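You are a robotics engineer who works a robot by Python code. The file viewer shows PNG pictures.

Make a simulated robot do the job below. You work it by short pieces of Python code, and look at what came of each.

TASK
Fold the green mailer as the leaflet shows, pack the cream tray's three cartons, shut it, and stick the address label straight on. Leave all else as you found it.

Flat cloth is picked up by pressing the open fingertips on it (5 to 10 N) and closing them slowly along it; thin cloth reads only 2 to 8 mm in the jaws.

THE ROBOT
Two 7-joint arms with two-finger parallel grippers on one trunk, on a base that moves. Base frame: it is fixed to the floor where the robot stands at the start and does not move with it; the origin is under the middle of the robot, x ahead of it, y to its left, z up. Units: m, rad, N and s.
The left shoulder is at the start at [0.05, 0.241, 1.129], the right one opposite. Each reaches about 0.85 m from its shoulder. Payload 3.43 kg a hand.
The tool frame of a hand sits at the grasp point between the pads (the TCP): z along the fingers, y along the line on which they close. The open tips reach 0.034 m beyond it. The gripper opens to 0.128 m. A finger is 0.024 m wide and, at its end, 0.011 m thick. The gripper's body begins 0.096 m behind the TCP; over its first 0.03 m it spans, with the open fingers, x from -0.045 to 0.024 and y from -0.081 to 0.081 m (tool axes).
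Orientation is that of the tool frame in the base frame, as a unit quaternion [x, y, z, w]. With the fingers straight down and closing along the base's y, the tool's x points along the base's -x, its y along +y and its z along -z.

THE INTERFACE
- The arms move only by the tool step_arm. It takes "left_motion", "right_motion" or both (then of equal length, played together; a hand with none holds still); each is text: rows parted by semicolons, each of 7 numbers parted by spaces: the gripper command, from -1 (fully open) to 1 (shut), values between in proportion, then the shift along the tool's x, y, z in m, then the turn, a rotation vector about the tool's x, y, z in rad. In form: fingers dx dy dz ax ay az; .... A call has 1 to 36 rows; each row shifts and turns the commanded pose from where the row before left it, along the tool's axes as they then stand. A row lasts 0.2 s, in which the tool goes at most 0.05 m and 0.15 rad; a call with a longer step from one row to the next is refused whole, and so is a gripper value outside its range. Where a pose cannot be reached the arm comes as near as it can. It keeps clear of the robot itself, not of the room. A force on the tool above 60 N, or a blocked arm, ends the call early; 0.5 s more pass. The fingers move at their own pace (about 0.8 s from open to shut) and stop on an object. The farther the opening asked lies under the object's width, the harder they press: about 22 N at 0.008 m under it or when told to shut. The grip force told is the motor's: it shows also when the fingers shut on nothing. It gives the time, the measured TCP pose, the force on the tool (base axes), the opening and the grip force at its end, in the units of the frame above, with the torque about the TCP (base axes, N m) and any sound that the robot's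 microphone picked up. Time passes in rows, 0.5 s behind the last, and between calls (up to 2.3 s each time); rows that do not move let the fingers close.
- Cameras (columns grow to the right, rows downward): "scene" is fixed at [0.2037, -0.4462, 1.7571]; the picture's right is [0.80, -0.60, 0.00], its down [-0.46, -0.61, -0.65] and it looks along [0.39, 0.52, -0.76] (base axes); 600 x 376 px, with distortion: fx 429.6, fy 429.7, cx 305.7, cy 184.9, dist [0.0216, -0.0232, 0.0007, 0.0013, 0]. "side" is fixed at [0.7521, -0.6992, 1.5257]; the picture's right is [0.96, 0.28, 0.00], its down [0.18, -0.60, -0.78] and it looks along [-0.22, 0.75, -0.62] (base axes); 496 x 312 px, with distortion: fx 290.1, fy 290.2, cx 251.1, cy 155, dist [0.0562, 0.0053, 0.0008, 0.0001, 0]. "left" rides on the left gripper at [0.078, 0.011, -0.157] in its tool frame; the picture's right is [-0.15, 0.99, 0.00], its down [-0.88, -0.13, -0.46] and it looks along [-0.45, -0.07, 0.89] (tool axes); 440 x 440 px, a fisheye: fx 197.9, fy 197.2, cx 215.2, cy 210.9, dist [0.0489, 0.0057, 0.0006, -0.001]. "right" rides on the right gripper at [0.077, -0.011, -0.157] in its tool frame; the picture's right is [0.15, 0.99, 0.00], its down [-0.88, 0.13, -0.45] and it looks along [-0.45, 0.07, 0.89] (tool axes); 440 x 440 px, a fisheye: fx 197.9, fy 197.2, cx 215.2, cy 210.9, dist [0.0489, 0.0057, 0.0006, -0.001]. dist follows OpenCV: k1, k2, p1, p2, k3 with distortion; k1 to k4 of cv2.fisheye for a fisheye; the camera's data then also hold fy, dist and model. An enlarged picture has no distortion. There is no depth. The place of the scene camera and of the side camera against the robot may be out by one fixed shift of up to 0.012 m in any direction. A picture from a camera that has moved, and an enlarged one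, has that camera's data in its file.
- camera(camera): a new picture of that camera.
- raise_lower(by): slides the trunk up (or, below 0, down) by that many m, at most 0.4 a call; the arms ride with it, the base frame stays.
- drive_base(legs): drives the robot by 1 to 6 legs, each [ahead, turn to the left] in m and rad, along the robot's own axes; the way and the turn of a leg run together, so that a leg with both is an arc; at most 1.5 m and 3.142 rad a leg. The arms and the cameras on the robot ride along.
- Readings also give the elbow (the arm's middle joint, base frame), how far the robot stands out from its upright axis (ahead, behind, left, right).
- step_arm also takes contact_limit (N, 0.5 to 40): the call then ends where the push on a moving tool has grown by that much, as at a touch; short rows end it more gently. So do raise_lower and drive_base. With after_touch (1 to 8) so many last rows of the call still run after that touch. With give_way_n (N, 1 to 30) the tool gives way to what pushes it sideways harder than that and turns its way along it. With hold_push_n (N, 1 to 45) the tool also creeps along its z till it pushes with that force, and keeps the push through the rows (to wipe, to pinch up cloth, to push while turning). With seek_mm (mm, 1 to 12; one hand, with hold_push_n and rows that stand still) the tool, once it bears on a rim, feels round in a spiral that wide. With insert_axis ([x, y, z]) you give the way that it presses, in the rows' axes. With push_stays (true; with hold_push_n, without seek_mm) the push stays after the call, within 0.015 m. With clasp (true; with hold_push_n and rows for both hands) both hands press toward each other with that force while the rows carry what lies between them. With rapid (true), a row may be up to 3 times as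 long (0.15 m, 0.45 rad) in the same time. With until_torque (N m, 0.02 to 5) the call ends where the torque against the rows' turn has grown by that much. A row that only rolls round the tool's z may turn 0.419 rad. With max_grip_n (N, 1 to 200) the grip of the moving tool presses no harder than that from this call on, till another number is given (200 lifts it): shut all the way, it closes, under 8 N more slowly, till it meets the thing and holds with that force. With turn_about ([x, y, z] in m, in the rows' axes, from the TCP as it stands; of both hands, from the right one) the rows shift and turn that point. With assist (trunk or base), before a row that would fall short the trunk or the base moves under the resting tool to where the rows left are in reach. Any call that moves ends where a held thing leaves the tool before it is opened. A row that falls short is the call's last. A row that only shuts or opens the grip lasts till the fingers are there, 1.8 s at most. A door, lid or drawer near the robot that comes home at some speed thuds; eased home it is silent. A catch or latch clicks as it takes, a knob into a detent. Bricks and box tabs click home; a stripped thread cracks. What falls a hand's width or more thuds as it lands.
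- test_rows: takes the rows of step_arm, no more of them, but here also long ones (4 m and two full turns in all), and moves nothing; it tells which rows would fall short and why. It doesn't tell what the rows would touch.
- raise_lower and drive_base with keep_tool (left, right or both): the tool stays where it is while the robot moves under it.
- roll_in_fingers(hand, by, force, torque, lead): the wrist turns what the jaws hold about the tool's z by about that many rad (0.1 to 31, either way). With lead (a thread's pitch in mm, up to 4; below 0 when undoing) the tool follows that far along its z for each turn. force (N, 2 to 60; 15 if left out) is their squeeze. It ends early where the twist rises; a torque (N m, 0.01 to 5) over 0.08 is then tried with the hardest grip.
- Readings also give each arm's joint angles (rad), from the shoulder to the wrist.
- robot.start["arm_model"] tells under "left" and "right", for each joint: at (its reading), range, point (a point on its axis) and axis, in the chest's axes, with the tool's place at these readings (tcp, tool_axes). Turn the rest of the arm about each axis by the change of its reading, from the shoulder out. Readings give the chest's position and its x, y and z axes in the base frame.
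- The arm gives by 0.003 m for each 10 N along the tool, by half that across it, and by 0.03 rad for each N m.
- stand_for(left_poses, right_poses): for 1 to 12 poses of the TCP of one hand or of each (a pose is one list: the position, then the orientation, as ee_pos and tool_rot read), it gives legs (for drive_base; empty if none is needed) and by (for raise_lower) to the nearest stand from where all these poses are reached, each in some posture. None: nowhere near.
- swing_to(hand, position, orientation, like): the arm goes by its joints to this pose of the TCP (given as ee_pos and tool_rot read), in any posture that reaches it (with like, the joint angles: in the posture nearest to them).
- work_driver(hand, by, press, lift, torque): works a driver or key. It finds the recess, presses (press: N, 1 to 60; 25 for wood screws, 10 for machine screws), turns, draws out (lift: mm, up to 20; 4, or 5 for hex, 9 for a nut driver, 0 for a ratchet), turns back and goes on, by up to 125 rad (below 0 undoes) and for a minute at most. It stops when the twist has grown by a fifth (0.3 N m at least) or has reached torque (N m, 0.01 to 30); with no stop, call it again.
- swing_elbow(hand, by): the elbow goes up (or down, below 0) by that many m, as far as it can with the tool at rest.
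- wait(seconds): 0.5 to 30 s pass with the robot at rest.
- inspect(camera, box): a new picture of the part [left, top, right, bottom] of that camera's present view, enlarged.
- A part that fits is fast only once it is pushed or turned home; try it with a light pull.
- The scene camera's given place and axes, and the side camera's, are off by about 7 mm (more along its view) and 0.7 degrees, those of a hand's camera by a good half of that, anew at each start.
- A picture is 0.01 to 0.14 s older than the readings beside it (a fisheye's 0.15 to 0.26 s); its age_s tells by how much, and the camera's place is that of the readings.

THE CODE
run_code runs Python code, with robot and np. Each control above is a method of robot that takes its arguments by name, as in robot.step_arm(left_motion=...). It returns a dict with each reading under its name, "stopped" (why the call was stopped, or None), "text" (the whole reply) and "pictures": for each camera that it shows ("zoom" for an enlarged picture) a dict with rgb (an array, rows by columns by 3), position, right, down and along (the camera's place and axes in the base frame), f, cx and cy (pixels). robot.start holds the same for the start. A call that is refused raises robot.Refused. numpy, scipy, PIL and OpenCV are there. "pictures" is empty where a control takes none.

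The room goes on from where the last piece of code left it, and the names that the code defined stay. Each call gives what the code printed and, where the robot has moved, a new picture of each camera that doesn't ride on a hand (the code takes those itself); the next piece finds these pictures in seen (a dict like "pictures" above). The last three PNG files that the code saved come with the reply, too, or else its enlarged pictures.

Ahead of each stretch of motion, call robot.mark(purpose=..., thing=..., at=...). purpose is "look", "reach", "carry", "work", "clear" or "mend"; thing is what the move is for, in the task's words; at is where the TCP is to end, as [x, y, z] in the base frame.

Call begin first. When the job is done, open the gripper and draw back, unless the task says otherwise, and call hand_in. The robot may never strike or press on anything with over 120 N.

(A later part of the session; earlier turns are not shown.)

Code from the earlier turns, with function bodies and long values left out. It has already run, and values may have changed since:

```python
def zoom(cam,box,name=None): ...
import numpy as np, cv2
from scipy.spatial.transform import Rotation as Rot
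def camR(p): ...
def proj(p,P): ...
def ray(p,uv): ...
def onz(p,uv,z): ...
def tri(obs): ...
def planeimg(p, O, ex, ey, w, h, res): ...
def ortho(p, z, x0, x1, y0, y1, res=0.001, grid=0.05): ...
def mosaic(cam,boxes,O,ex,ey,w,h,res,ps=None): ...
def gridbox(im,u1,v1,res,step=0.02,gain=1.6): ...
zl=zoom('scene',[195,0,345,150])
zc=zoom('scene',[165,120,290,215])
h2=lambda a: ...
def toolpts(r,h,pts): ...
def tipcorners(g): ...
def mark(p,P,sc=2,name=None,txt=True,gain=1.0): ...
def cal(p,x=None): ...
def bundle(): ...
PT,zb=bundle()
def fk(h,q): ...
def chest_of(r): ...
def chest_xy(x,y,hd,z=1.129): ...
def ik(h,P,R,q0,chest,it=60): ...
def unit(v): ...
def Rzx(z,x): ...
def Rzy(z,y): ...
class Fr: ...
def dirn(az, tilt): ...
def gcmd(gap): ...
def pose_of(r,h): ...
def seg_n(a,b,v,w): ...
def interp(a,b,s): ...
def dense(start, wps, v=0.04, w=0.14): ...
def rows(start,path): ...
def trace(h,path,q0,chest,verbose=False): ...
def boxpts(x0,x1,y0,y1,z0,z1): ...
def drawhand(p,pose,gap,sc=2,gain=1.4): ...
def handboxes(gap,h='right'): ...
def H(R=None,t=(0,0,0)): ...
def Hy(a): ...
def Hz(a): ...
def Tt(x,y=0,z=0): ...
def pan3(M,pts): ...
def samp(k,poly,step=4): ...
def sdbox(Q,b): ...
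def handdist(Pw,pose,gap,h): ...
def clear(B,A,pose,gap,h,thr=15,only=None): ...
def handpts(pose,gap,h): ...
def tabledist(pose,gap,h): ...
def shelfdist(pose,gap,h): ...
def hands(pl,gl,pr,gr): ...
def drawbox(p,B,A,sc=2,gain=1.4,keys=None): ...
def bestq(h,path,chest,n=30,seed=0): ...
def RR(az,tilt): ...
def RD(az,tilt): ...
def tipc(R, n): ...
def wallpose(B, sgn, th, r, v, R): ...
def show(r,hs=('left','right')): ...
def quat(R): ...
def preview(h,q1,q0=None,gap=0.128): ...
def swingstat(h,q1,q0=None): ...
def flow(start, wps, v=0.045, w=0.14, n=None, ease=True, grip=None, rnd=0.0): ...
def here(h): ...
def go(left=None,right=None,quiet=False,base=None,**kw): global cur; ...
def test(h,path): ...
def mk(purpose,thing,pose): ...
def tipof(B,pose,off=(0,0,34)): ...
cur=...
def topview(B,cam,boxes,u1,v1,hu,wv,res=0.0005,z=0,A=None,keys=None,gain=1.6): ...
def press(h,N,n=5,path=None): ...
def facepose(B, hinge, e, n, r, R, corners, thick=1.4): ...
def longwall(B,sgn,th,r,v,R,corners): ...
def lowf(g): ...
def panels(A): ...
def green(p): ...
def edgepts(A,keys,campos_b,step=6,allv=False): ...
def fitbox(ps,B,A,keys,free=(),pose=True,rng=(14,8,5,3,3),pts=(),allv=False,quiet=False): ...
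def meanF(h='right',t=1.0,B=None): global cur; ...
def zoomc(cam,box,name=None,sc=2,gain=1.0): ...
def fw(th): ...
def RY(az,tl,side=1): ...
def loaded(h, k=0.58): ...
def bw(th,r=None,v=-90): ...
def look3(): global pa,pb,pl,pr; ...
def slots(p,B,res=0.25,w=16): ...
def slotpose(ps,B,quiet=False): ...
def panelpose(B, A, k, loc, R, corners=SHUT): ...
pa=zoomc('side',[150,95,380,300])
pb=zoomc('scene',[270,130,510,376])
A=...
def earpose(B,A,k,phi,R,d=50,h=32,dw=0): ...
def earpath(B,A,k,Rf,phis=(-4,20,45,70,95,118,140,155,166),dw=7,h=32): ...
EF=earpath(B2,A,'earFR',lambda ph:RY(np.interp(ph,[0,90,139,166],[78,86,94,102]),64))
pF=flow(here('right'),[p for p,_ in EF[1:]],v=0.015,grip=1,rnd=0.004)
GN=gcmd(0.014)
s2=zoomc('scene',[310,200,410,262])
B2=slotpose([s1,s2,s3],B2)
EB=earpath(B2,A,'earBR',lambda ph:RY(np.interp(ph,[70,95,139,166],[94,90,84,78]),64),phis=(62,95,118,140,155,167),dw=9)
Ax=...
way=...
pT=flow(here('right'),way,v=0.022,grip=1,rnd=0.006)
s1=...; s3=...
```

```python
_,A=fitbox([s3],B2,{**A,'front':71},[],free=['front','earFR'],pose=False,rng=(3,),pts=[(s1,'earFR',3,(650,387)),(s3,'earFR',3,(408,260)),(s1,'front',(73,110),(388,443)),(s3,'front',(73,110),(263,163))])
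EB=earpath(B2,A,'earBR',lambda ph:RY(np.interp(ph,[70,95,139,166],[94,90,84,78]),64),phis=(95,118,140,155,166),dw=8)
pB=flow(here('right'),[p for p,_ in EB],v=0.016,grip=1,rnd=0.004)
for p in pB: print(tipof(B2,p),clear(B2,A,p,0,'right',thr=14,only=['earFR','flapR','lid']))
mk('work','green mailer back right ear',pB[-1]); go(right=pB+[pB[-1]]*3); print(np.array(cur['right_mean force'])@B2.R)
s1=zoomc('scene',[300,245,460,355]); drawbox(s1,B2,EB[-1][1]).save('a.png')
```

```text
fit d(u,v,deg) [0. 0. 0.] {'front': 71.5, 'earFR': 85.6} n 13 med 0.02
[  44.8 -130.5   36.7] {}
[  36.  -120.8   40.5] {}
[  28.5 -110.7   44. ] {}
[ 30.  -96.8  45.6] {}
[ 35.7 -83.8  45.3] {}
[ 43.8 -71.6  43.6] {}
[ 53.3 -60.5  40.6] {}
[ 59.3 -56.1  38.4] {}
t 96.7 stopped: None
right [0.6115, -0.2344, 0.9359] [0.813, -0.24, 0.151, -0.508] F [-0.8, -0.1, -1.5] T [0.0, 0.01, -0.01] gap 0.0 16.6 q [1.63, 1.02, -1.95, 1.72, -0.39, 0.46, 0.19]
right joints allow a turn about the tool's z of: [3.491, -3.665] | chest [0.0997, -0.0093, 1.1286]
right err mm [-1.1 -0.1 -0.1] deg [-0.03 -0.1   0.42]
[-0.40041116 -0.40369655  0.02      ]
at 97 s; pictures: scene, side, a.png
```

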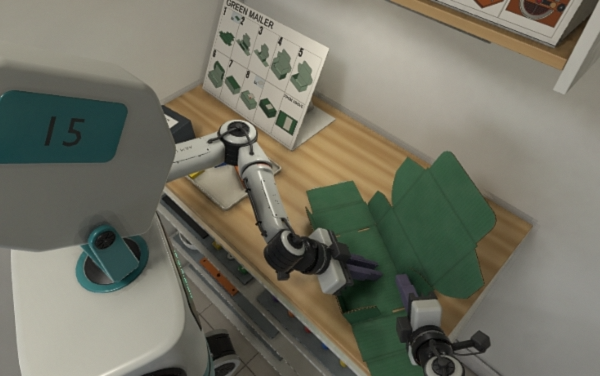

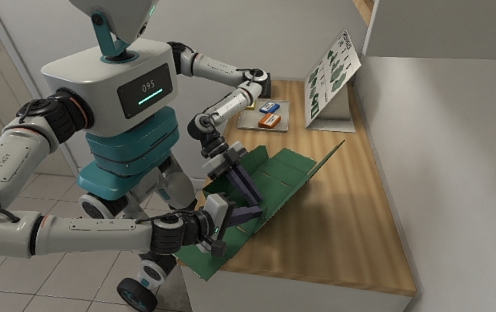

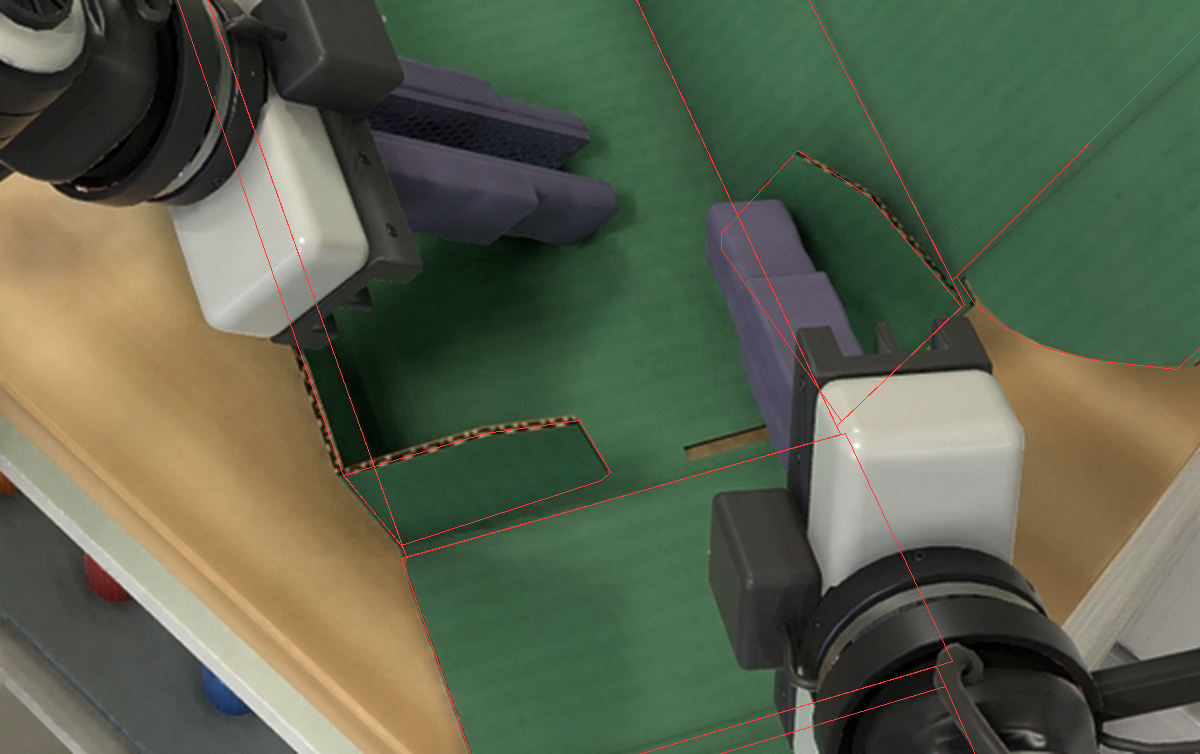

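```python
A.update(back=67,earBR=86)
LA=onz(cal(zl),(132,222),0.880); LB=onz(cal(zl),(354,376),0.880); lex=unit(LB-LA); o,d=ray(cal(zl),(449,120)); LT=o+d*((LB-o)@lex)/(d@lex); print('leaflet',LA.round(3),LB.round(3),LT.round(3))
TRAY=[onz(cal(zc),h2(uv),0.893) for uv in ((160,340),(597,58),(1030,378),(590,715))]; print(np.round(TRAY,3))
def quadpts(O,a,b,n=25): return np.array([O+a*i/n+b*j/n for i in range(n+1) for j in range(n+1)])
OBST={'leaflet':quadpts(LB,LA-LB,LT-LB,40),'tray':np.vstack([np.linspace(TRAY[i],TRAY[(i+1)%4],50) for i in range(4)]),
 'orange':quadpts(PT['o0'],PT['o1']-PT['o0'],PT['o3']-PT['o0'],12),'blue':quadpts(PT['u0'],PT['u1']-PT['u0'],PT['u3']-PT['u0'],12),'yellow':quadpts(PT['y0'],PT['y1']-PT['y0'],PT['y3']-PT['y0'],12),
 'label':quadpts(PT['l0'],PT['l1']-PT['l0'],PT['l3']-PT['l0'],12)}
def obst(pose,gap,h,thr=40): 
    return {k:(round(d,1),n) for k,P in OBST.items() for d,n in [handdist(P,pose,gap,h)] if d<thr}
def wallgrip(B,th,v=-52,r=16,lean=24):
    t=np.radians(th); e=np.array([-np.cos(t),0,np.sin(t)]); l=np.radians(lean); z=-e*np.cos(l)+np.array([0,1,0])*np.sin(l)
    return B.pose(np.array([-71.5,v,-1.4])+e*r,Rzx(z,(0,SX,0)))
B3=Fr([0.555,-0.14,0.8827],np.radians(-6))
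ch=chest_of(cur)
for SX in (1,-1):
    g0=wallgrip(B2,71.5); pre=(g0[0]-g0[1][:,2]*0.075,g0[1])
    path=flow(here('right'),[B2.pose((30,-95,46),RY(84,64)),B2.pose((5,-140,60),RY(88,60)),pre,g0,wallgrip(B3,88.5)],v=0.04,grip=0)
    t=trace('right',path,cur['right_joint angles'],ch); print(SX,len(path),max(x[1] for x in t),t[-1][0].round(2),min(x[3].min() for x in t)); test('right',path)
    print(clear(B3,{**A,'front':88.5},wallgrip(B3,88.5),0.003,'right',thr=30))
A3={**A,'front':88.5}
EFL=earpath(B3,A3,'earFL',lambda ph:RY(-np.interp(ph,[0,90,139,166],[78,86,94,102]),64),dw=0)
EBL=earpath(B3,{**A3,'earFL':86},'earBL',lambda ph:RY(-np.interp(ph,[0,90,139,166],[100,90,84,78]),64),dw=5)
t=trace('left',dense(here('left'),[(B3.pose((-40,200,120),RY(-70,55)),1)]+[(p,1) for p,_ in EFL+EBL],v=0.1,w=.4),cur['left_joint angles'],ch); print(max(x[1] for x in t)); print(np.array([x[0] for x in t])[::3].round(2),[x[2][3].round(2) for x in t[::4]])
SX=1
for p,Ax in EFL+EBL: print(tipof(B3,p),clear(B3,Ax,p,0,'left',thr=10),obst(p,0,'left'),hands(p,0,wallgrip(B3,88.5),.003))
```

```text
leaflet [0.625 0.695 0.88 ] [0.69  0.284 0.88 ] [0.839 0.307 1.139]
[[0.391 0.435 0.893]
 [0.586 0.467 0.893]
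 [0.622 0.234 0.893]
 [0.428 0.2   0.893]]
1 22 0.00012008462553341514 [ 1.98  0.87 -2.02  2.03 -1.15  0.99 -0.66] 0.13182487527188158
right 22 rows: every row is in reach
{'floor': (np.float64(10.2), 'tip+'), 'front': (np.float64(0.5), 'fing-'), 'earFR': (np.float64(17.5), 'fing-')}
-1 19 0.04089224041487402 [ 2.17  0.79 -2.26  2.03 -1.    0.85  2.39] 0.040000000000000036
right 19 rows: every row is in reach
{'floor': (np.float64(10.2), 'tip-'), 'front': (np.float64(0.5), 'fing+'), 'earFR': (np.float64(17.5), 'fing+')}
7.40415331574561e-05
[[ 1.36  0.6  -1.38  2.2   0.81 -1.34  1.6 ]
 [ 0.99  1.47 -1.1   2.3   2.09 -0.62  0.83]
 [ 0.9   1.28 -1.15  2.1   2.22 -0.64  0.48]
 [ 1.01  0.97 -1.17  1.85  2.17 -0.82  0.49]
 [ 1.04  0.85 -1.18  1.77  2.21 -0.97  0.41]
 [ 1.13  0.75 -1.11  1.17  2.32 -1.33  0.13]
 [ 1.08  0.91 -1.14  1.65  2.23 -0.94  0.44]
 [ 1.13  0.85 -1.25  1.74  2.03 -0.68  0.72]] [array([0.48, 0.33, 1.08]), array([0.29, 0.51, 1.09]), array([0.38, 0.45, 1.04]), array([0.42, 0.4 , 1.03]), array([0.43, 0.4 , 1.04]), array([0.42, 0.41, 1.04])]
[-89.9 159.4  30.1] {'earFL': (np.float64(0.6), 'tip-')} {'tray': (np.float64(29.6), 'body'), 'orange': (np.float64(38.5), 'body')} (np.float64(195.1), 'tip-')
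[-69.5 159.4  30.7] {'earFL': (np.float64(1.3), 'tip-')} {'tray': (np.float64(32.5), 'body'), 'orange': (np.float64(34.5), 'body')} (np.float64(194.7), 'tip-')
[-50.7 149.   31.2] {'earFL': (np.float64(1.3), 'tip-')} {'tray': (np.float64(39.5), 'body'), 'orange': (np.float64(38.5), 'body')} (np.float64(184.8), 'tip+')
[-38.  131.7  31.5] {'earFL': (np.float64(1.1), 'tip-')} {} (np.float64(168.4), 'tip+')
[-13.1 112.3  32.1] {'earFL': (np.float64(0.3), 'tip-')} {} (np.float64(153.5), 'tip+')
[-15.7  92.   32.1] {'earFL': (np.float64(0.9), 'tip-')} {} (np.float64(134.1), 'tip+')
[-27.   76.   31.8] {'earFL': (np.float64(1.0), 'tip-')} {} (np.float64(116.9), 'tip+')
[-37.5  67.5  31.5] {'earFL': (np.float64(0.9), 'tip-')} {} (np.float64(108.0), 'tip+')
[-46.3  62.9  31.3] {'earFL': (np.float64(0.7), 'tip-')} {} (np.float64(101.9), 'tip+')
[102.4 162.   20.3] {'earBL': (np.float64(-1.6), 'tip-')} {'leaflet': (np.float64(-2.7), 'wrist')} (np.float64(250.1), 'tip+')
[ 82.4 160.2  28.7] {'earBL': (np.float64(1.1), 'tip-')} {'leaflet': (np.float64(1.4), 'wrist')} (np.float64(237.3), 'tip+')
[ 64.2 149.7  35.4] {'earBL': (np.float64(1.5), 'tip-')} {'leaflet': (np.float64(28.0), 'wrist')} (np.float64(219.1), 'tip+')
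[ 53.2 132.4  40.1] {'earBL': (np.float64(1.2), 'tip-')} {} (np.float64(199.0), 'tip+')
[ 36.5 111.8  48.6] {'earBL': (np.float64(0.5), 'tip-')} {} (np.float64(174.5), 'tip+')
[37.8 91.2 50. ] {'earBL': (np.float64(1.0), 'tip-')} {} (np.float64(158.1), 'tip+')
[46.8 71.4 46.9] {'earBL': (np.float64(0.5), 'tip-')} {} (np.float64(147.3), 'tip+')
[54.6 60.3 43.5] {'earBL': (np.float64(0.5), 'tip+')} {} (np.float64(143.9), 'tip+')
[62.5 55.5 39.6] {'earBL': (np.float64(0.7), 'tip+')} {} (np.float64(145.8), 'tip+')
at 97 s; pictures: scene, side
```

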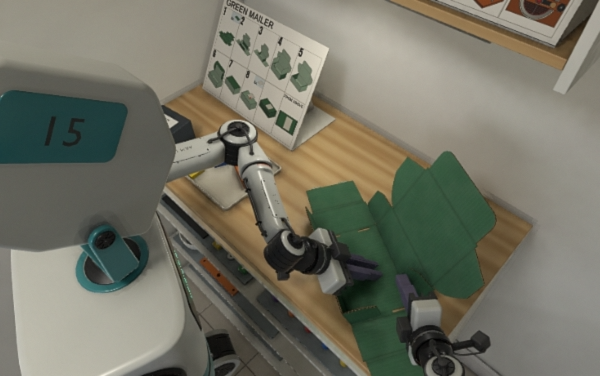

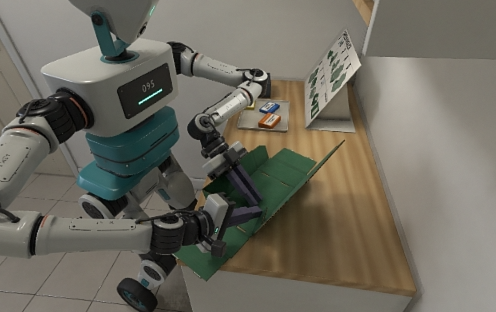

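```python
B3=Fr([0.555,-0.18,0.8827],np.radians(-3))
EBL=earpath(B3,{**A3,'earFL':86},'earBL',lambda ph:RY(-np.interp(ph,[0,90,139,166],[90,88,84,78]),58),dw=5)
for p,Ax in EBL: print(tipof(B3,p),clear(B3,Ax,p,0,'left',thr=10),obst(p,0,'left',80))
g0=wallgrip(B2,71.5); pre=(g0[0]-g0[1][:,2]*0.068,g0[1])
pR=flow(here('right'),[B2.pose((42,-76,44),RY(81,64)),B2.pose((22,-100,52),RY(85,62)),B2.pose((5,-135,85),interp((np.zeros(3),RY(88,60)),(np.zeros(3),B2.R.T@pre[1]),0.25)[1]),(pre[0]+[0,0,0.012],pre[1]),pre],v=0.03,rnd=0.012)
GR=gcmd(0.036); pR=[(p[0],p[1],1 if i<6 else GR) for i,p in enumerate(pR)]
P,R=here('left'); Lc=(P+np.array([0.002,0,-0.015]),Rot.from_rotvec(np.radians([0.6,2.0,0])).as_matrix()@R)
Lw=B3.pose((-112,185,40),RY(-76,64))
pL=flow(Lc,[(P+[0,0,0.02],R),B2.pose((-10,10,95),RD(-8,49)),B2.pose((-70,110,115),interp((np.zeros(3),RD(-8,49)),(np.zeros(3),B2.R.T@Lw[1]),0.55)[1]),B3.pose((-112,190,90),RY(-74,62)),Lw],v=0.036,rnd=0.02,grip=1)
print(len(pL),len(pR))
for i in range(max(len(pL),len(pR))):
    l=pL[min(i,len(pL)-1)]; r_=pR[min(i,len(pR)-1)]; g=0 if i<6 else .036
    print(i,tipof(B2,l),clear(B2,A,l,0.01,'left'),obst(l,0,'left'),'|',tipof(B2,r_),clear(B2,A,r_,g,'right'),hands(l,.01,r_,g))
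test('left',pL); test('right',pR)
```

```text
[101.7 164.9  20.5] {'earBL': (np.float64(-4.1), 'tip-')} {'leaflet': (np.float64(53.4), 'wrist')}
[ 81.8 162.8  29. ] {'earBL': (np.float64(0.7), 'tip-')} {'leaflet': (np.float64(74.3), 'wrist')}
[ 63.6 151.9  35.6] {'earBL': (np.float64(1.3), 'tip-')} {}
[ 52.9 134.1  40.2] {'earBL': (np.float64(1.1), 'tip-')} {}
[ 38.3 112.5  47.9] {'earBL': (np.float64(0.2), 'tip-')} {}
[37.8 92.1 50. ] {'earBL': (np.float64(1.2), 'tip-')} {}
[48.  74.3 46.3] {'earBL': (np.float64(0.6), 'tip-')} {}
[55.7 61.4 42.9] {'earBL': (np.float64(0.6), 'tip+')} {}
[63.  55.3 39.3] {'earBL': (np.float64(0.7), 'tip+')} {}
15 18
0 [ 23.9 -14.   11.5] {'floor': (np.float64(2.9), 'tip+'), 'front': (np.float64(12.4), 'body')} {} | [ 48.9 -67.6  41.5] {'earBR': (np.float64(-8.6), 'fing-')} (np.float64(40.3), 'tip-')
1 [15.8 -8.8 44.1] {} {} | [ 30.6 -89.7  48.6] {'earBR': (np.float64(-6.0), 'tip+')} (np.float64(58.5), 'tip-')
2 [ 1.   2.  73.5] {} {} | [  19.5 -104.6   56.5] {'earBR': (np.float64(-6.4), 'tip+')} (np.float64(85.4), 'tip-')
3 [-12.9  15.7  94.2] {} {} | [  14.9 -113.5   65. ] {'earBR': (np.float64(-1.7), 'tip+')} (np.float64(111.5), 'tip-')
4 [-24.7  34.6  98.9] {} {} | [  10.6 -122.4   73.4] {'earBR': (np.float64(9.0), 'tip+')} (np.float64(140.4), 'tip-')
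5 [-36.4  53.9 102.5] {} {} | [   6.4 -131.5   81.8] {} (np.float64(169.2), 'tip-')
6 [-48.   73.1 106.4] {} {} | [  -1.5 -131.8   84.6] {} (np.float64(175.0), 'tip-')
7 [-59.6  92.4 110.7] {} {} | [ -11.7 -126.7   84. ] {} (np.float64(187.3), 'tip-')
8 [-74.7 106.4 113. ] {} {} | [ -21.7 -121.7   83.4] {'earFR': (np.float64(11.5), 'tip-')} (np.float64(196.6), 'tip-')
9 [-101.   104.1  107.9] {} {} | [ -31.5 -116.7   83. ] {'earFR': (np.float64(6.9), 'tip-')} (np.float64(193.8), 'tip-')
10 [-129.3   98.8  101.8] {} {} | [ -41.1 -111.6   82.7] {'earFR': (np.float64(6.1), 'tip+')} (np.float64(190.8), 'tip-')
11 [-157.5   93.7   95.9] {} {} | [ -50.5 -106.6   82.6] {'earFR': (np.float64(3.0), 'tip+')} (np.float64(190.2), 'tip-')
12 [-181.3   89.    86.1] {} {} | [ -59.8 -101.5   82.7] {'front': (np.float64(10.7), 'tip-'), 'earFR': (np.float64(0.4), 'tip+')} (np.float64(189.5), 'tip-')
13 [-185.7   85.4   57.2] {} {} | [-68.9 -96.3  82.9] {'front': (np.float64(7.5), 'tip-'), 'earFR': (np.float64(0.7), 'tip+')} (np.float64(181.0), 'tip-')
14 [-185.1   83.8   40. ] {} {} | [-77.9 -91.   83.3] {'front': (np.float64(6.8), 'tip-'), 'earFR': (np.float64(7.1), 'tip+')} (np.float64(173.1), 'tip-')
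15 [-185.1   83.8   40. ] {} {} | [-86.8 -85.6  83.8] {'front': (np.float64(10.7), 'tip-')} (np.float64(165.0), 'tip-')
16 [-185.1   83.8   40. ] {} {} | [-94.8 -80.6  82.1] {} (np.float64(157.9), 'tip-')
17 [-185.1   83.8   40. ] {} {} | [-96.3 -79.7  72.7] {} (np.float64(155.6), 'tip-')
left 15 rows: left hand would fall short: row 13 (row 13: joint 4 at its end (1 is at the shoulder); short by 0.005 m and 0.017 rad; another posture of the arm reaches the last pose; with assist the robot looks for a place from which the rows are in reach)
right 18 rows: every row is in reach
at 97 s; pictures: scene, side
```

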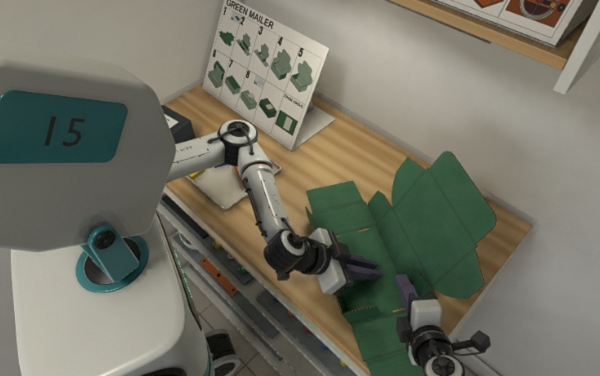

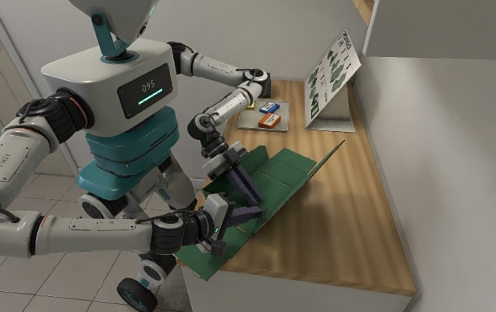

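```python
def Rmix(R1,R2,s): return interp((np.zeros(3),R1),(np.zeros(3),R2),s)[1]
pre=(g0[0]-g0[1][:,2]*0.078,g0[1])
pR=flow(here('right'),[B2.pose((42,-76,44),RY(81,64)),B2.pose((22,-100,52),RY(85,62)),B2.pose((5,-135,102),Rmix(RY(88,60),B2.R.T@pre[1],0.2)),(pre[0]+[0,0,0.022],pre[1]),pre],v=0.03,rnd=0.012)
pR=[(p[0],p[1],1 if i<6 else GR) for i,p in enumerate(pR)]
Lw=B3.pose((-95,195,105),RY(-86,60))
pL=[Lc+(GN,)]*3+flow(Lc,[(P+[0,0,0.02],R),B2.pose((-10,10,98),RD(-8,49)),B2.pose((-70,95,120),Rmix(RD(-8,49),B2.R.T@Lw[1],0.6)),Lw],v=0.036,rnd=0.02,grip=1)
for i in range(max(len(pL),len(pR))):
    l=pL[min(i,len(pL)-1)]; r_=pR[min(i,len(pR)-1)]; g=0 if i<6 else .036
    if i>2: print(i,clear(B2,A,l,0.01,'left'),obst(l,0,'left'),'|',clear(B2,A,r_,g,'right'),hands(l,.01,r_,g)[0])
if test('left',pL) and test('right',pR):
    mk('reach','green mailer front wall',g0); go(pL,pR,base={'left':Lc})
    s1=zoomc('scene',[300,245,460,355]); s2=zoomc('scene',[310,200,410,262]); s3=zoomc('side',[180,160,300,250])
    B2=slotpose([s1,s2,s3],B2); look3()
    _,A=fitbox([pa,pb],B2,A,['tuck','flapL','flapR','earBL','front','earFL'],free=['back','lid','front'],pose=False,rng=(12,6,4,3,3))
    drawbox(s1,B2,A).save('a.png'); drawbox(pa,B2,A).save('b.png')
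```

```text
3 {'floor': (np.float64(2.0), 'tip+'), 'front': (np.float64(11.7), 'body')} {} | {'earBR': (np.float64(5.3), 'tip+')} 71.9
4 {} {} | {} 91.7
5 {} {} | {} 108.4
6 {} {} | {} 103.8
7 {} {} | {} 113.0
8 {} {} | {} 122.9
9 {} {} | {} 132.1
10 {} {} | {} 142.6
11 {} {} | {} 154.5
12 {} {} | {} 162.0
13 {} {} | {} 162.2
14 {} {} | {} 163.7
15 {} {} | {} 167.4
16 {} {} | {} 170.2
17 {} {} | {} 172.9
left 17 rows: every row is in reach
right 18 rows: every row is in reach
t 101.5 stopped: None
left [0.4693, 0.052, 1.0042] [-0.005, 0.866, -0.499, 0.002] F [0.2, -0.2, -0.7] T [-0.03, 0.03, 0.0] gap 0.0 15.5 q [0.96, 1.41, -0.96, 2.34, 2.15, -0.76, 0.82]
right [0.4584, -0.1847, 0.9937] [0.782, 0.569, 0.254, 0.015] F [-0.4, -0.1, 0.6] T [0.02, -0.06, -0.01] gap 0.0359 0.1 q [2.24, 0.92, -1.99, 2.4, -1.56, 0.98, 0.07]
left joints allow a turn about the tool's z of: [3.84, -2.094] | right joints allow a turn about the tool's z of: [2.967, -2.967] | chest [0.1031, -0.0092, 1.1294]
left err mm [-0.5  2.9 -0.5] deg [ 0.1   0.09 -0.39]
right err mm [0.8 1.3 0.2] deg [-0.25  0.41 -0.51]
scene {}
scene {'LF': [-0.2, 0.1], 'LB': [-0.2, -0.0]}
side {'RF': [0.0, -0.3], 'RB': [-0.1, -0.9], 'LF': [0.2, -0.2], 'LB': [0.1, -0.4]}
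slot pose [-0.07 -0.28 -0.04]
fit d(u,v,deg) [0. 0. 0.] {'back': 62.3, 'lid': 2.6, 'front': 72.4} n 246 med 0.82
at 102 s; pictures: scene, side, a.png, b.png
```

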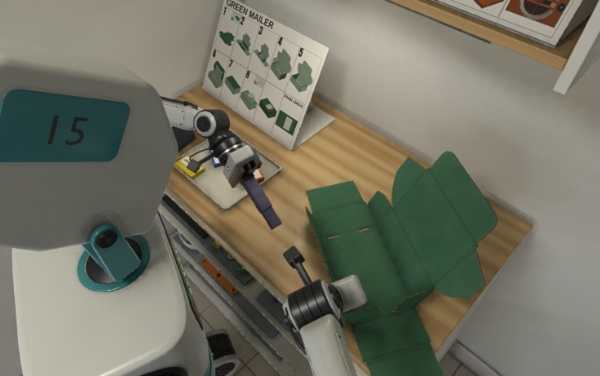

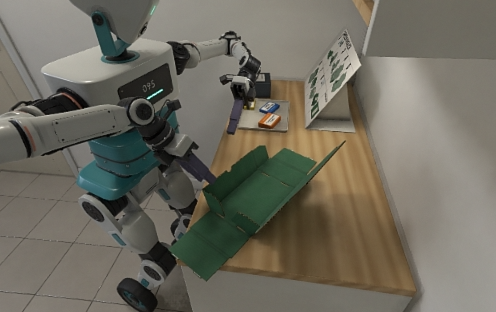

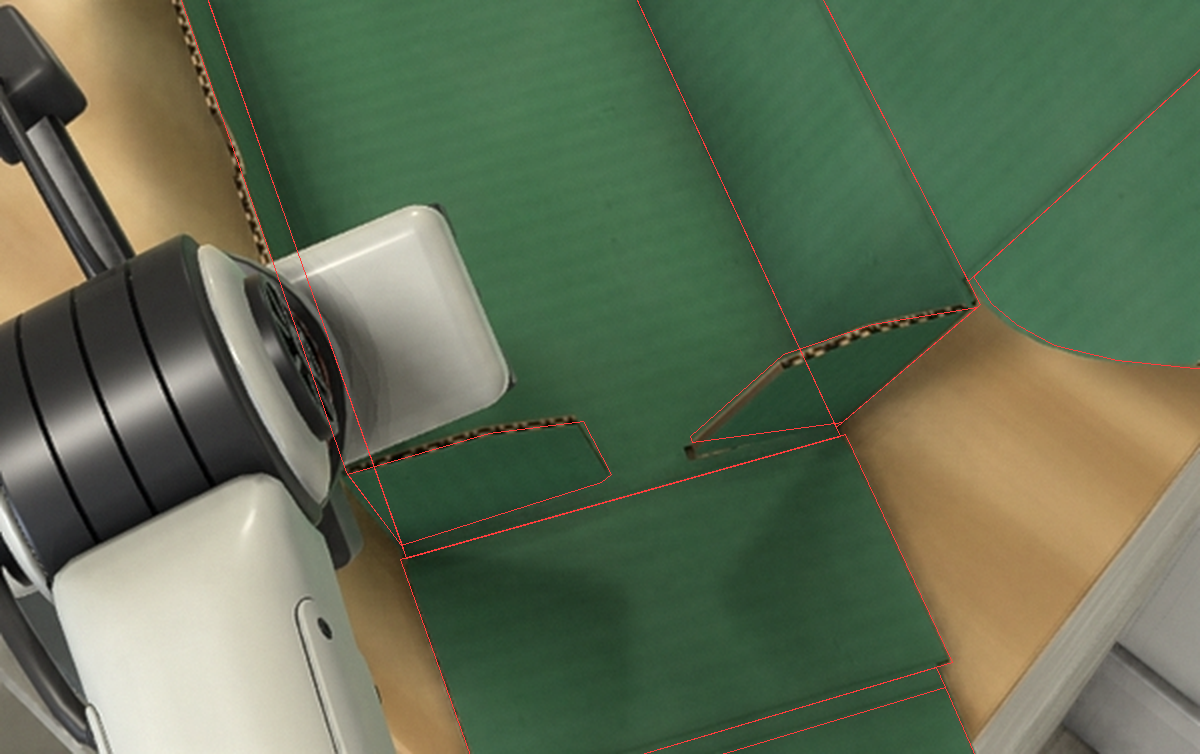

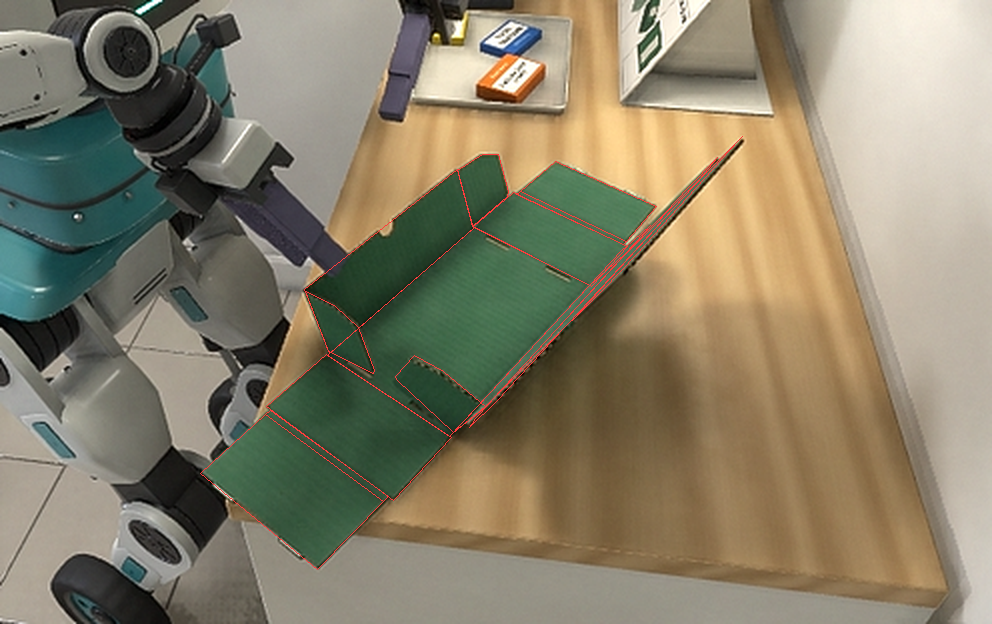

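```python
A.update(earBR=83)
g0=wallgrip(B2,72.4,r=20)
p1=flow(here('right'),[g0],v=0.02,grip=GR)
for p in p1: print(tabledist(p,.036,'right'),clear(B2,A,p,.036,'right'))
def Bmix(Ba,Bb,s): return Fr(Ba.O+(Bb.O-Ba.O)*s,Ba.a+(Bb.a-Ba.a)*s)
def up(p,dz): return (p[0]+[0,0,dz/1000],p[1])
p2=flow(g0,[up(wallgrip(Bmix(B2,B3,s),72.4+16*min(1,s*1.5),r=20),0.8*np.sin(np.pi*s)) for s in np.linspace(0.125,1,8)],v=0.014,w=0.05,grip=1)
print(len(p2))
if test('right',p1+p2):
    mk('reach','green mailer front wall',g0); go(right=p1+[g0+(1,)])
    mk('carry','green mailer',p2[-1]); go(right=flow(here('right'),[p[:2] for p in p2],n=len(p2),ease=False,grip=1)+[p2[-1]])
    s1=zoomc('scene',[300,245,460,355]); s2=zoomc('scene',[290,200,410,275]); s3=zoomc('side',[180,160,300,250])
    B3=slotpose([s1,s2,s3],B3); look3(); A['front']=88.4
    _,A=fitbox([pa,pb],B3,A,['tuck','flapL','flapR','earBL','front','earFL'],free=['back','lid','front'],pose=False,rng=(12,6,4,3,3))
    drawbox(pb,B3,A).save('a.png'); drawbox(pa,B3,A).save('b.png')
```

```text
62.5 {}
46.7 {}
30.8 {}
14.9 {}
6.9 {}
11
right 16 rows: every row is in reach
t 103.6 stopped: None
right [0.4892, -0.1653, 0.9289] [0.779, 0.572, 0.256, 0.01] F [-0.2, -0.1, 0.6] T [-0.01, -0.03, -0.05] gap 0.0027 21.8 q [2.05, 0.78, -2.08, 2.31, -1.83, 0.85, 0.19]
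right joints allow a turn about the tool's z of: [2.967, -3.316] | chest [0.1008, -0.0086, 1.1319]
right err mm [-0.4 -0.6 -1.1] deg [-0.1  -0.36  0.15]
t 106.2 stopped: None
right [0.4799, -0.2411, 0.934] [0.708, 0.675, 0.16, -0.135] F [-0.2, -0.1, 0.3] T [-0.02, -0.05, 0.02] gap 0.0025 21.5 q [1.97, 0.97, -2.0, 1.98, -1.1, 1.09, -0.86]
right joints allow a turn about the tool's z of: [4.014, -2.094] | chest [0.1022, -0.0086, 1.1301]
right err mm [1.2 0.8 1.7] deg [ 0.13  0.17 -0.03]
scene {'LB': [0.0, 3.7]}
scene {'LB': [0.1, 3.5]}
side {'RB': [0.6, 3.0], 'LF': [-1.2, 5.0], 'LB': [-0.2, 3.4]}
slot pose [-0.05  3.69  0.09]
fit d(u,v,deg) [0. 0. 0.] {'back': 61.9, 'lid': 2.6, 'front': 88.7} n 303 med 0.77
at 106 s; pictures: scene, side, a.png, b.png
```

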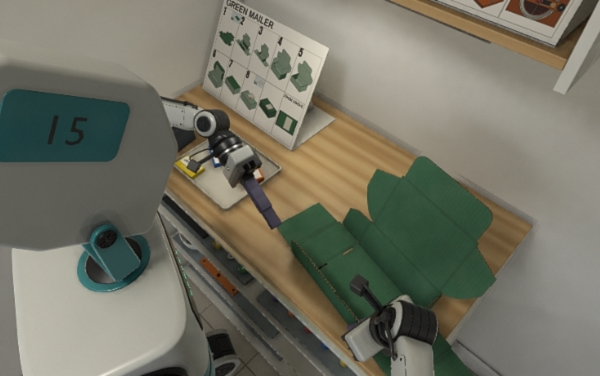

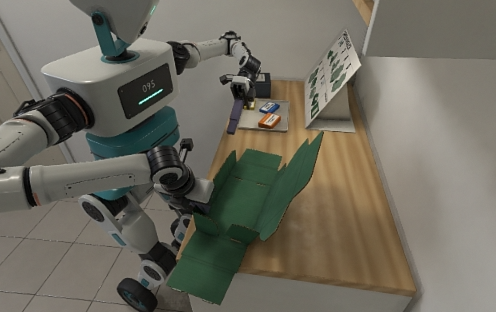

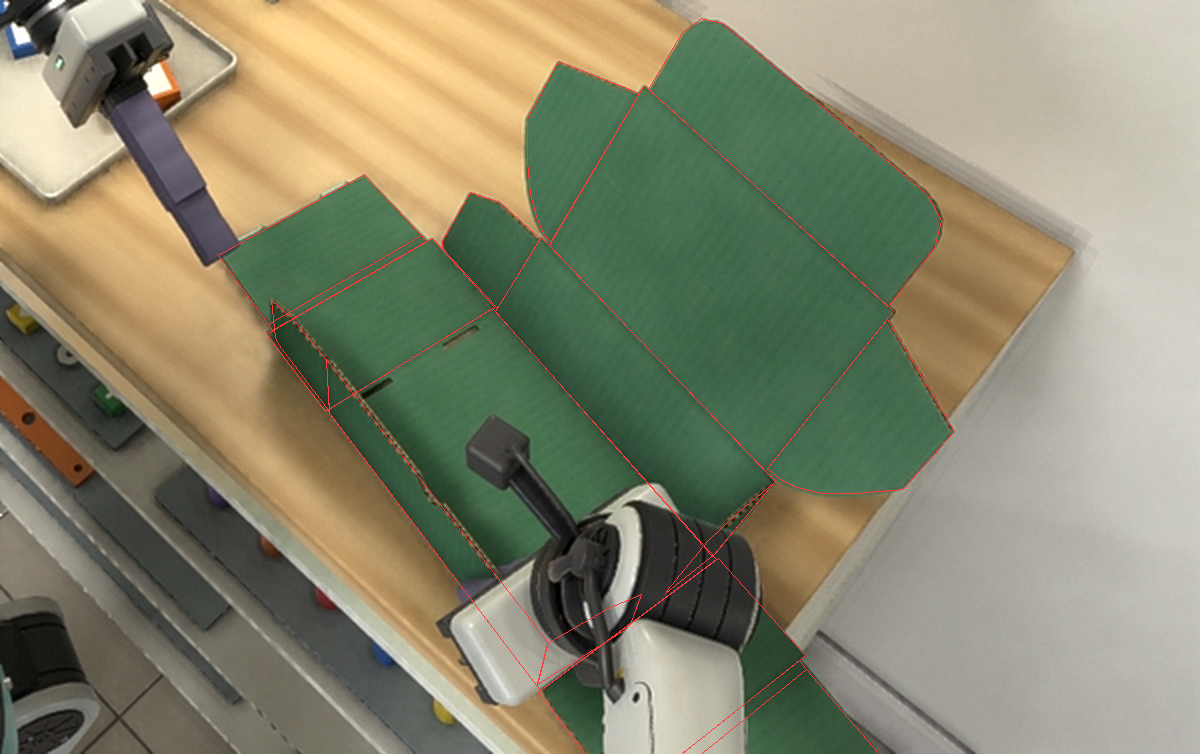

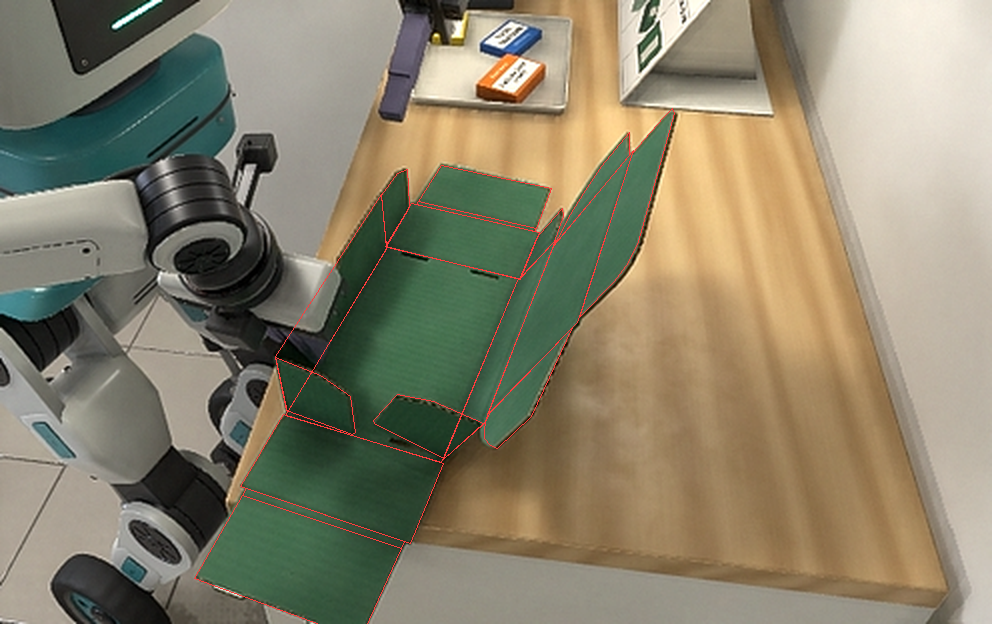

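```python
EFL=earpath(B3,A,'earFL',lambda ph:RY(-np.interp(ph,[0,90,139,166],[84,88,94,102]),60),phis=(-10,20,45,70,95,118,140,155,167),dw=0,h=34)
Af={**A,'earFL':85}
EBL=[earpose(B3,Af,'earBL',ph,RY(-np.interp(ph,[0,90,139,166],[88,88,84,78]),58),h=np.interp(ph,[0,60],[44,34])) for ph in (-12,20,45,70,95,118,140,155,167)]
Rh=here('right')
for p,Ax in EFL+EBL: print(tipof(B3,p),tabledist(p,0,'left'),clear(B3,Ax,p,0,'left',thr=10),obst(p,0,'left'),hands(p,0,Rh,.003)[0])
pF=flow(here('left'),[B3.pose((-103,168,70),RY(-85,60))]+[p for p,_ in EFL],v=0.018,grip=1,rnd=0.004)
for p in pF[:7]: print(tipof(B3,p),clear(B3,A,p,0,'left',thr=12))
way=[B3.pose((-27,78,34),RY(-95,60)),B3.pose((-14,102,36),RY(-90,60)),B3.pose((-8,150,38),RY(-88,60)),B3.pose((50,192,38),RY(-86,58)),B3.pose((112,192,34),RY(-85,58)),EBL[0][0]]
pT=flow(EFL[-1][0],way,v=0.028,grip=1,rnd=0.008)
for p in pT: print(tipof(B3,p),clear(B3,Af,p,0,'left',thr=12),obst(p,0,'left',60))
print(len(pF),len(pT)); test('left',pF+pT)
```

```text
[-94.3 157.2  32.1] 25.3 {'earFL': (np.float64(-1.2), 'tip-')} {} 196.1
[-69.2 161.   32.7] 25.8 {'earFL': (np.float64(0.7), 'tip-')} {} 198.9
[-50.4 150.5  33.1] 26.2 {'earFL': (np.float64(0.9), 'tip-')} {} 188.6
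[-38.  132.9  33.3] 26.5 {'earFL': (np.float64(0.5), 'tip-')} {} 171.6
[-14.1 112.6  33.9] 27.0 {'earFL': (np.float64(0.3), 'tip-')} {} 155.1
[-15.5  92.5  33.8] 27.0 {'earFL': (np.float64(0.8), 'tip-')} {} 135.8
[-26.8  76.6  33.6] 26.8 {'earFL': (np.float64(1.0), 'tip-')} {} 118.7
[-37.3  68.2  33.4] 26.5 {'earFL': (np.float64(0.9), 'tip-')} {} 109.7
[-46.9  63.4  33.2] 26.3 {'earFL': (np.float64(0.7), 'tip-')} {} 103.1
[115.3 164.   25.1] 18.5 {'earBL': (np.float64(-6.0), 'tip-')} {} 258.8
[ 89.5 163.2  35.1] 28.5 {'earBL': (np.float64(0.3), 'tip-')} {} 243.3
[ 71.1 152.1  40.2] 33.6 {'earBL': (np.float64(0.7), 'tip-')} {} 224.5
[ 59.1 134.2  43.8] 37.1 {'earBL': (np.float64(1.2), 'tip-')} {} 203.6
[ 44.3 112.5  51.7] 45.1 {'earBL': (np.float64(-0.0), 'tip-')} {} 179.0
[41.8 92.1 53. ] 46.4 {'earBL': (np.float64(0.5), 'tip-')} {} 161.0
[50.1 73.9 48.6] 42.0 {'earBL': (np.float64(0.9), 'tip-')} {} 150.8
[57.  61.1 44.9] 38.3 {'earBL': (np.float64(0.9), 'tip+')} {} 145.7
[64.8 54.9 40.7] 34.1 {'earBL': (np.float64(0.5), 'tip+')} {} 146.7
[-97.1 189.1  97.6] {}
[-100.   178.6   83.9] {}
[-102.6  168.4   70. ] {}
[-99.2 163.3  53.6] {}
[-95.4 158.6  37. ] {'earFL': (np.float64(9.4), 'tip-')}
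[-82.3 159.   32.4] {'earFL': (np.float64(-3.0), 'tip-')}
[-65.7 159.   32.7] {'earFL': (np.float64(-6.4), 'tip-')}
[-36.3  71.1  33.6] {'earFL': (np.float64(-9.3), 'fing-')} {}
[-19.8  91.3  35.1] {'earFL': (np.float64(-6.4), 'tip-')} {}
[-12.2 116.3  36.6] {'earFL': (np.float64(-4.1), 'tip-')} {}
[ -8.9 142.2  37.7] {} {}
[  7.1 160.9  38. ] {} {}
[ 28.5 176.5  38. ] {} {}
[ 50.4 190.6  37.9] {} {}
[ 76.3 192.   36.3] {'earBL': (np.float64(10.7), 'tip-')} {}
[102.5 192.   34.6] {'earBL': (np.float64(6.8), 'tip-')} {}
[113.8 176.3  29. ] {'earBL': (np.float64(4.3), 'tip-')} {'leaflet': (np.float64(54.1), 'wrist')}
[115.3 164.   25.1] {'earBL': (np.float64(4.3), 'tip-')} {'leaflet': (np.float64(51.2), 'wrist')}
15 11
left 26 rows: every row is in reach
at 106 s; pictures: scene, side
```

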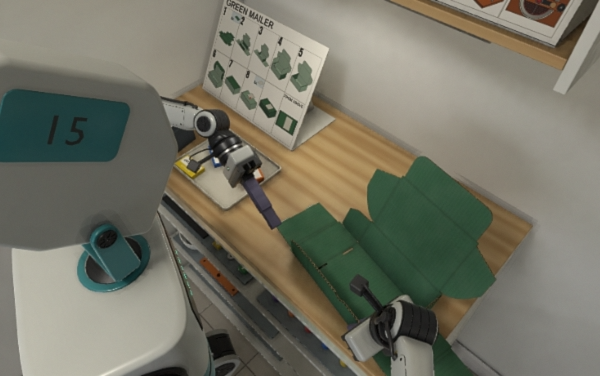

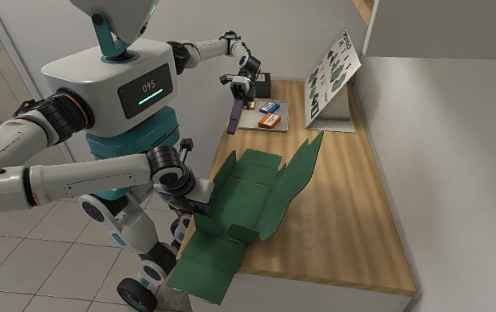

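```python
mk('work','green mailer front left ear',pF[-1])
go(pF+[pF[-1]],[up(here('right'),-1.5)+(1,)])
s2=zoomc('scene',[280,200,410,290]); drawbox(s2,B3,EFL[-1][1]).save('c.png')
pT=flow(here('left'),way[:-2]+[B3.pose((114,195,34),RY(-85,58)),B3.pose((119,167,26),RY(-87,58))],v=0.028,grip=1,rnd=0.008)
mk('reach','green mailer back left ear',pT[-1]); go(left=pT)
s1=zoomc('scene',[300,245,460,355]); s2=zoomc('scene',[280,200,410,290]); s3=zoomc('side',[180,150,300,250])
B3=slotpose([s1,s2,s3],B3); A['earFL']=85
drawbox(s2,B3,A).save('a.png'); drawbox(s3,B3,A).save('b.png')
```

```text
t 109.7 stopped: None
left [0.5196, -0.0822, 0.9329] [0.109, 0.859, -0.497, -0.066] F [0.7, 0.3, -1.2] T [-0.01, -0.04, 0.03] gap 0.0 15.8 q [1.04, 0.76, -1.15, 1.84, 1.96, -0.92, 0.69]
right [0.479, -0.2423, 0.9314] [0.708, 0.675, 0.16, -0.135] F [-0.5, 0.6, 0.5] T [-0.02, -0.02, 0.05] gap 0.0025 22.2 q [1.97, 0.98, -2.0, 1.98, -1.1, 1.09, -0.86]
left joints allow a turn about the tool's z of: [3.665, -2.793] | right joints allow a turn about the tool's z of: [4.014, -2.094] | chest [0.1018, -0.0087, 1.1272]
left err mm [ 0.5 -0.   0. ] deg [-0.06  0.32  0.28]
right err mm [-0.9 -1.2 -1.1] deg [0. 0. 0.]
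t 112.4 stopped: None
left [0.6812, 0.0136, 0.9263] [-0.001, 0.876, -0.483, 0.001] F [-0.3, -0.2, -0.6] T [-0.01, 0.02, 0.05] gap 0.0 15.9 q [1.1, 0.78, -1.07, 1.39, 2.07, -1.06, 0.49]
left joints allow a turn about the tool's z of: [3.491, -2.793] | chest [0.1025, -0.0089, 1.1295]
left err mm [-1.2  0.3 -0.4] deg [ 0.26 -0.04  0.06]
scene {'LB': [0.6, -0.9]}
scene {'LB': [0.4, -1.1]}
side {'RB': [0.5, -1.9], 'LF': [-0.4, -1.0], 'LB': [0.5, -1.6]}
slot pose [ 0.35 -1.33  0.02]
at 112 s; pictures: scene, side, c.png, a.png, b.png
```

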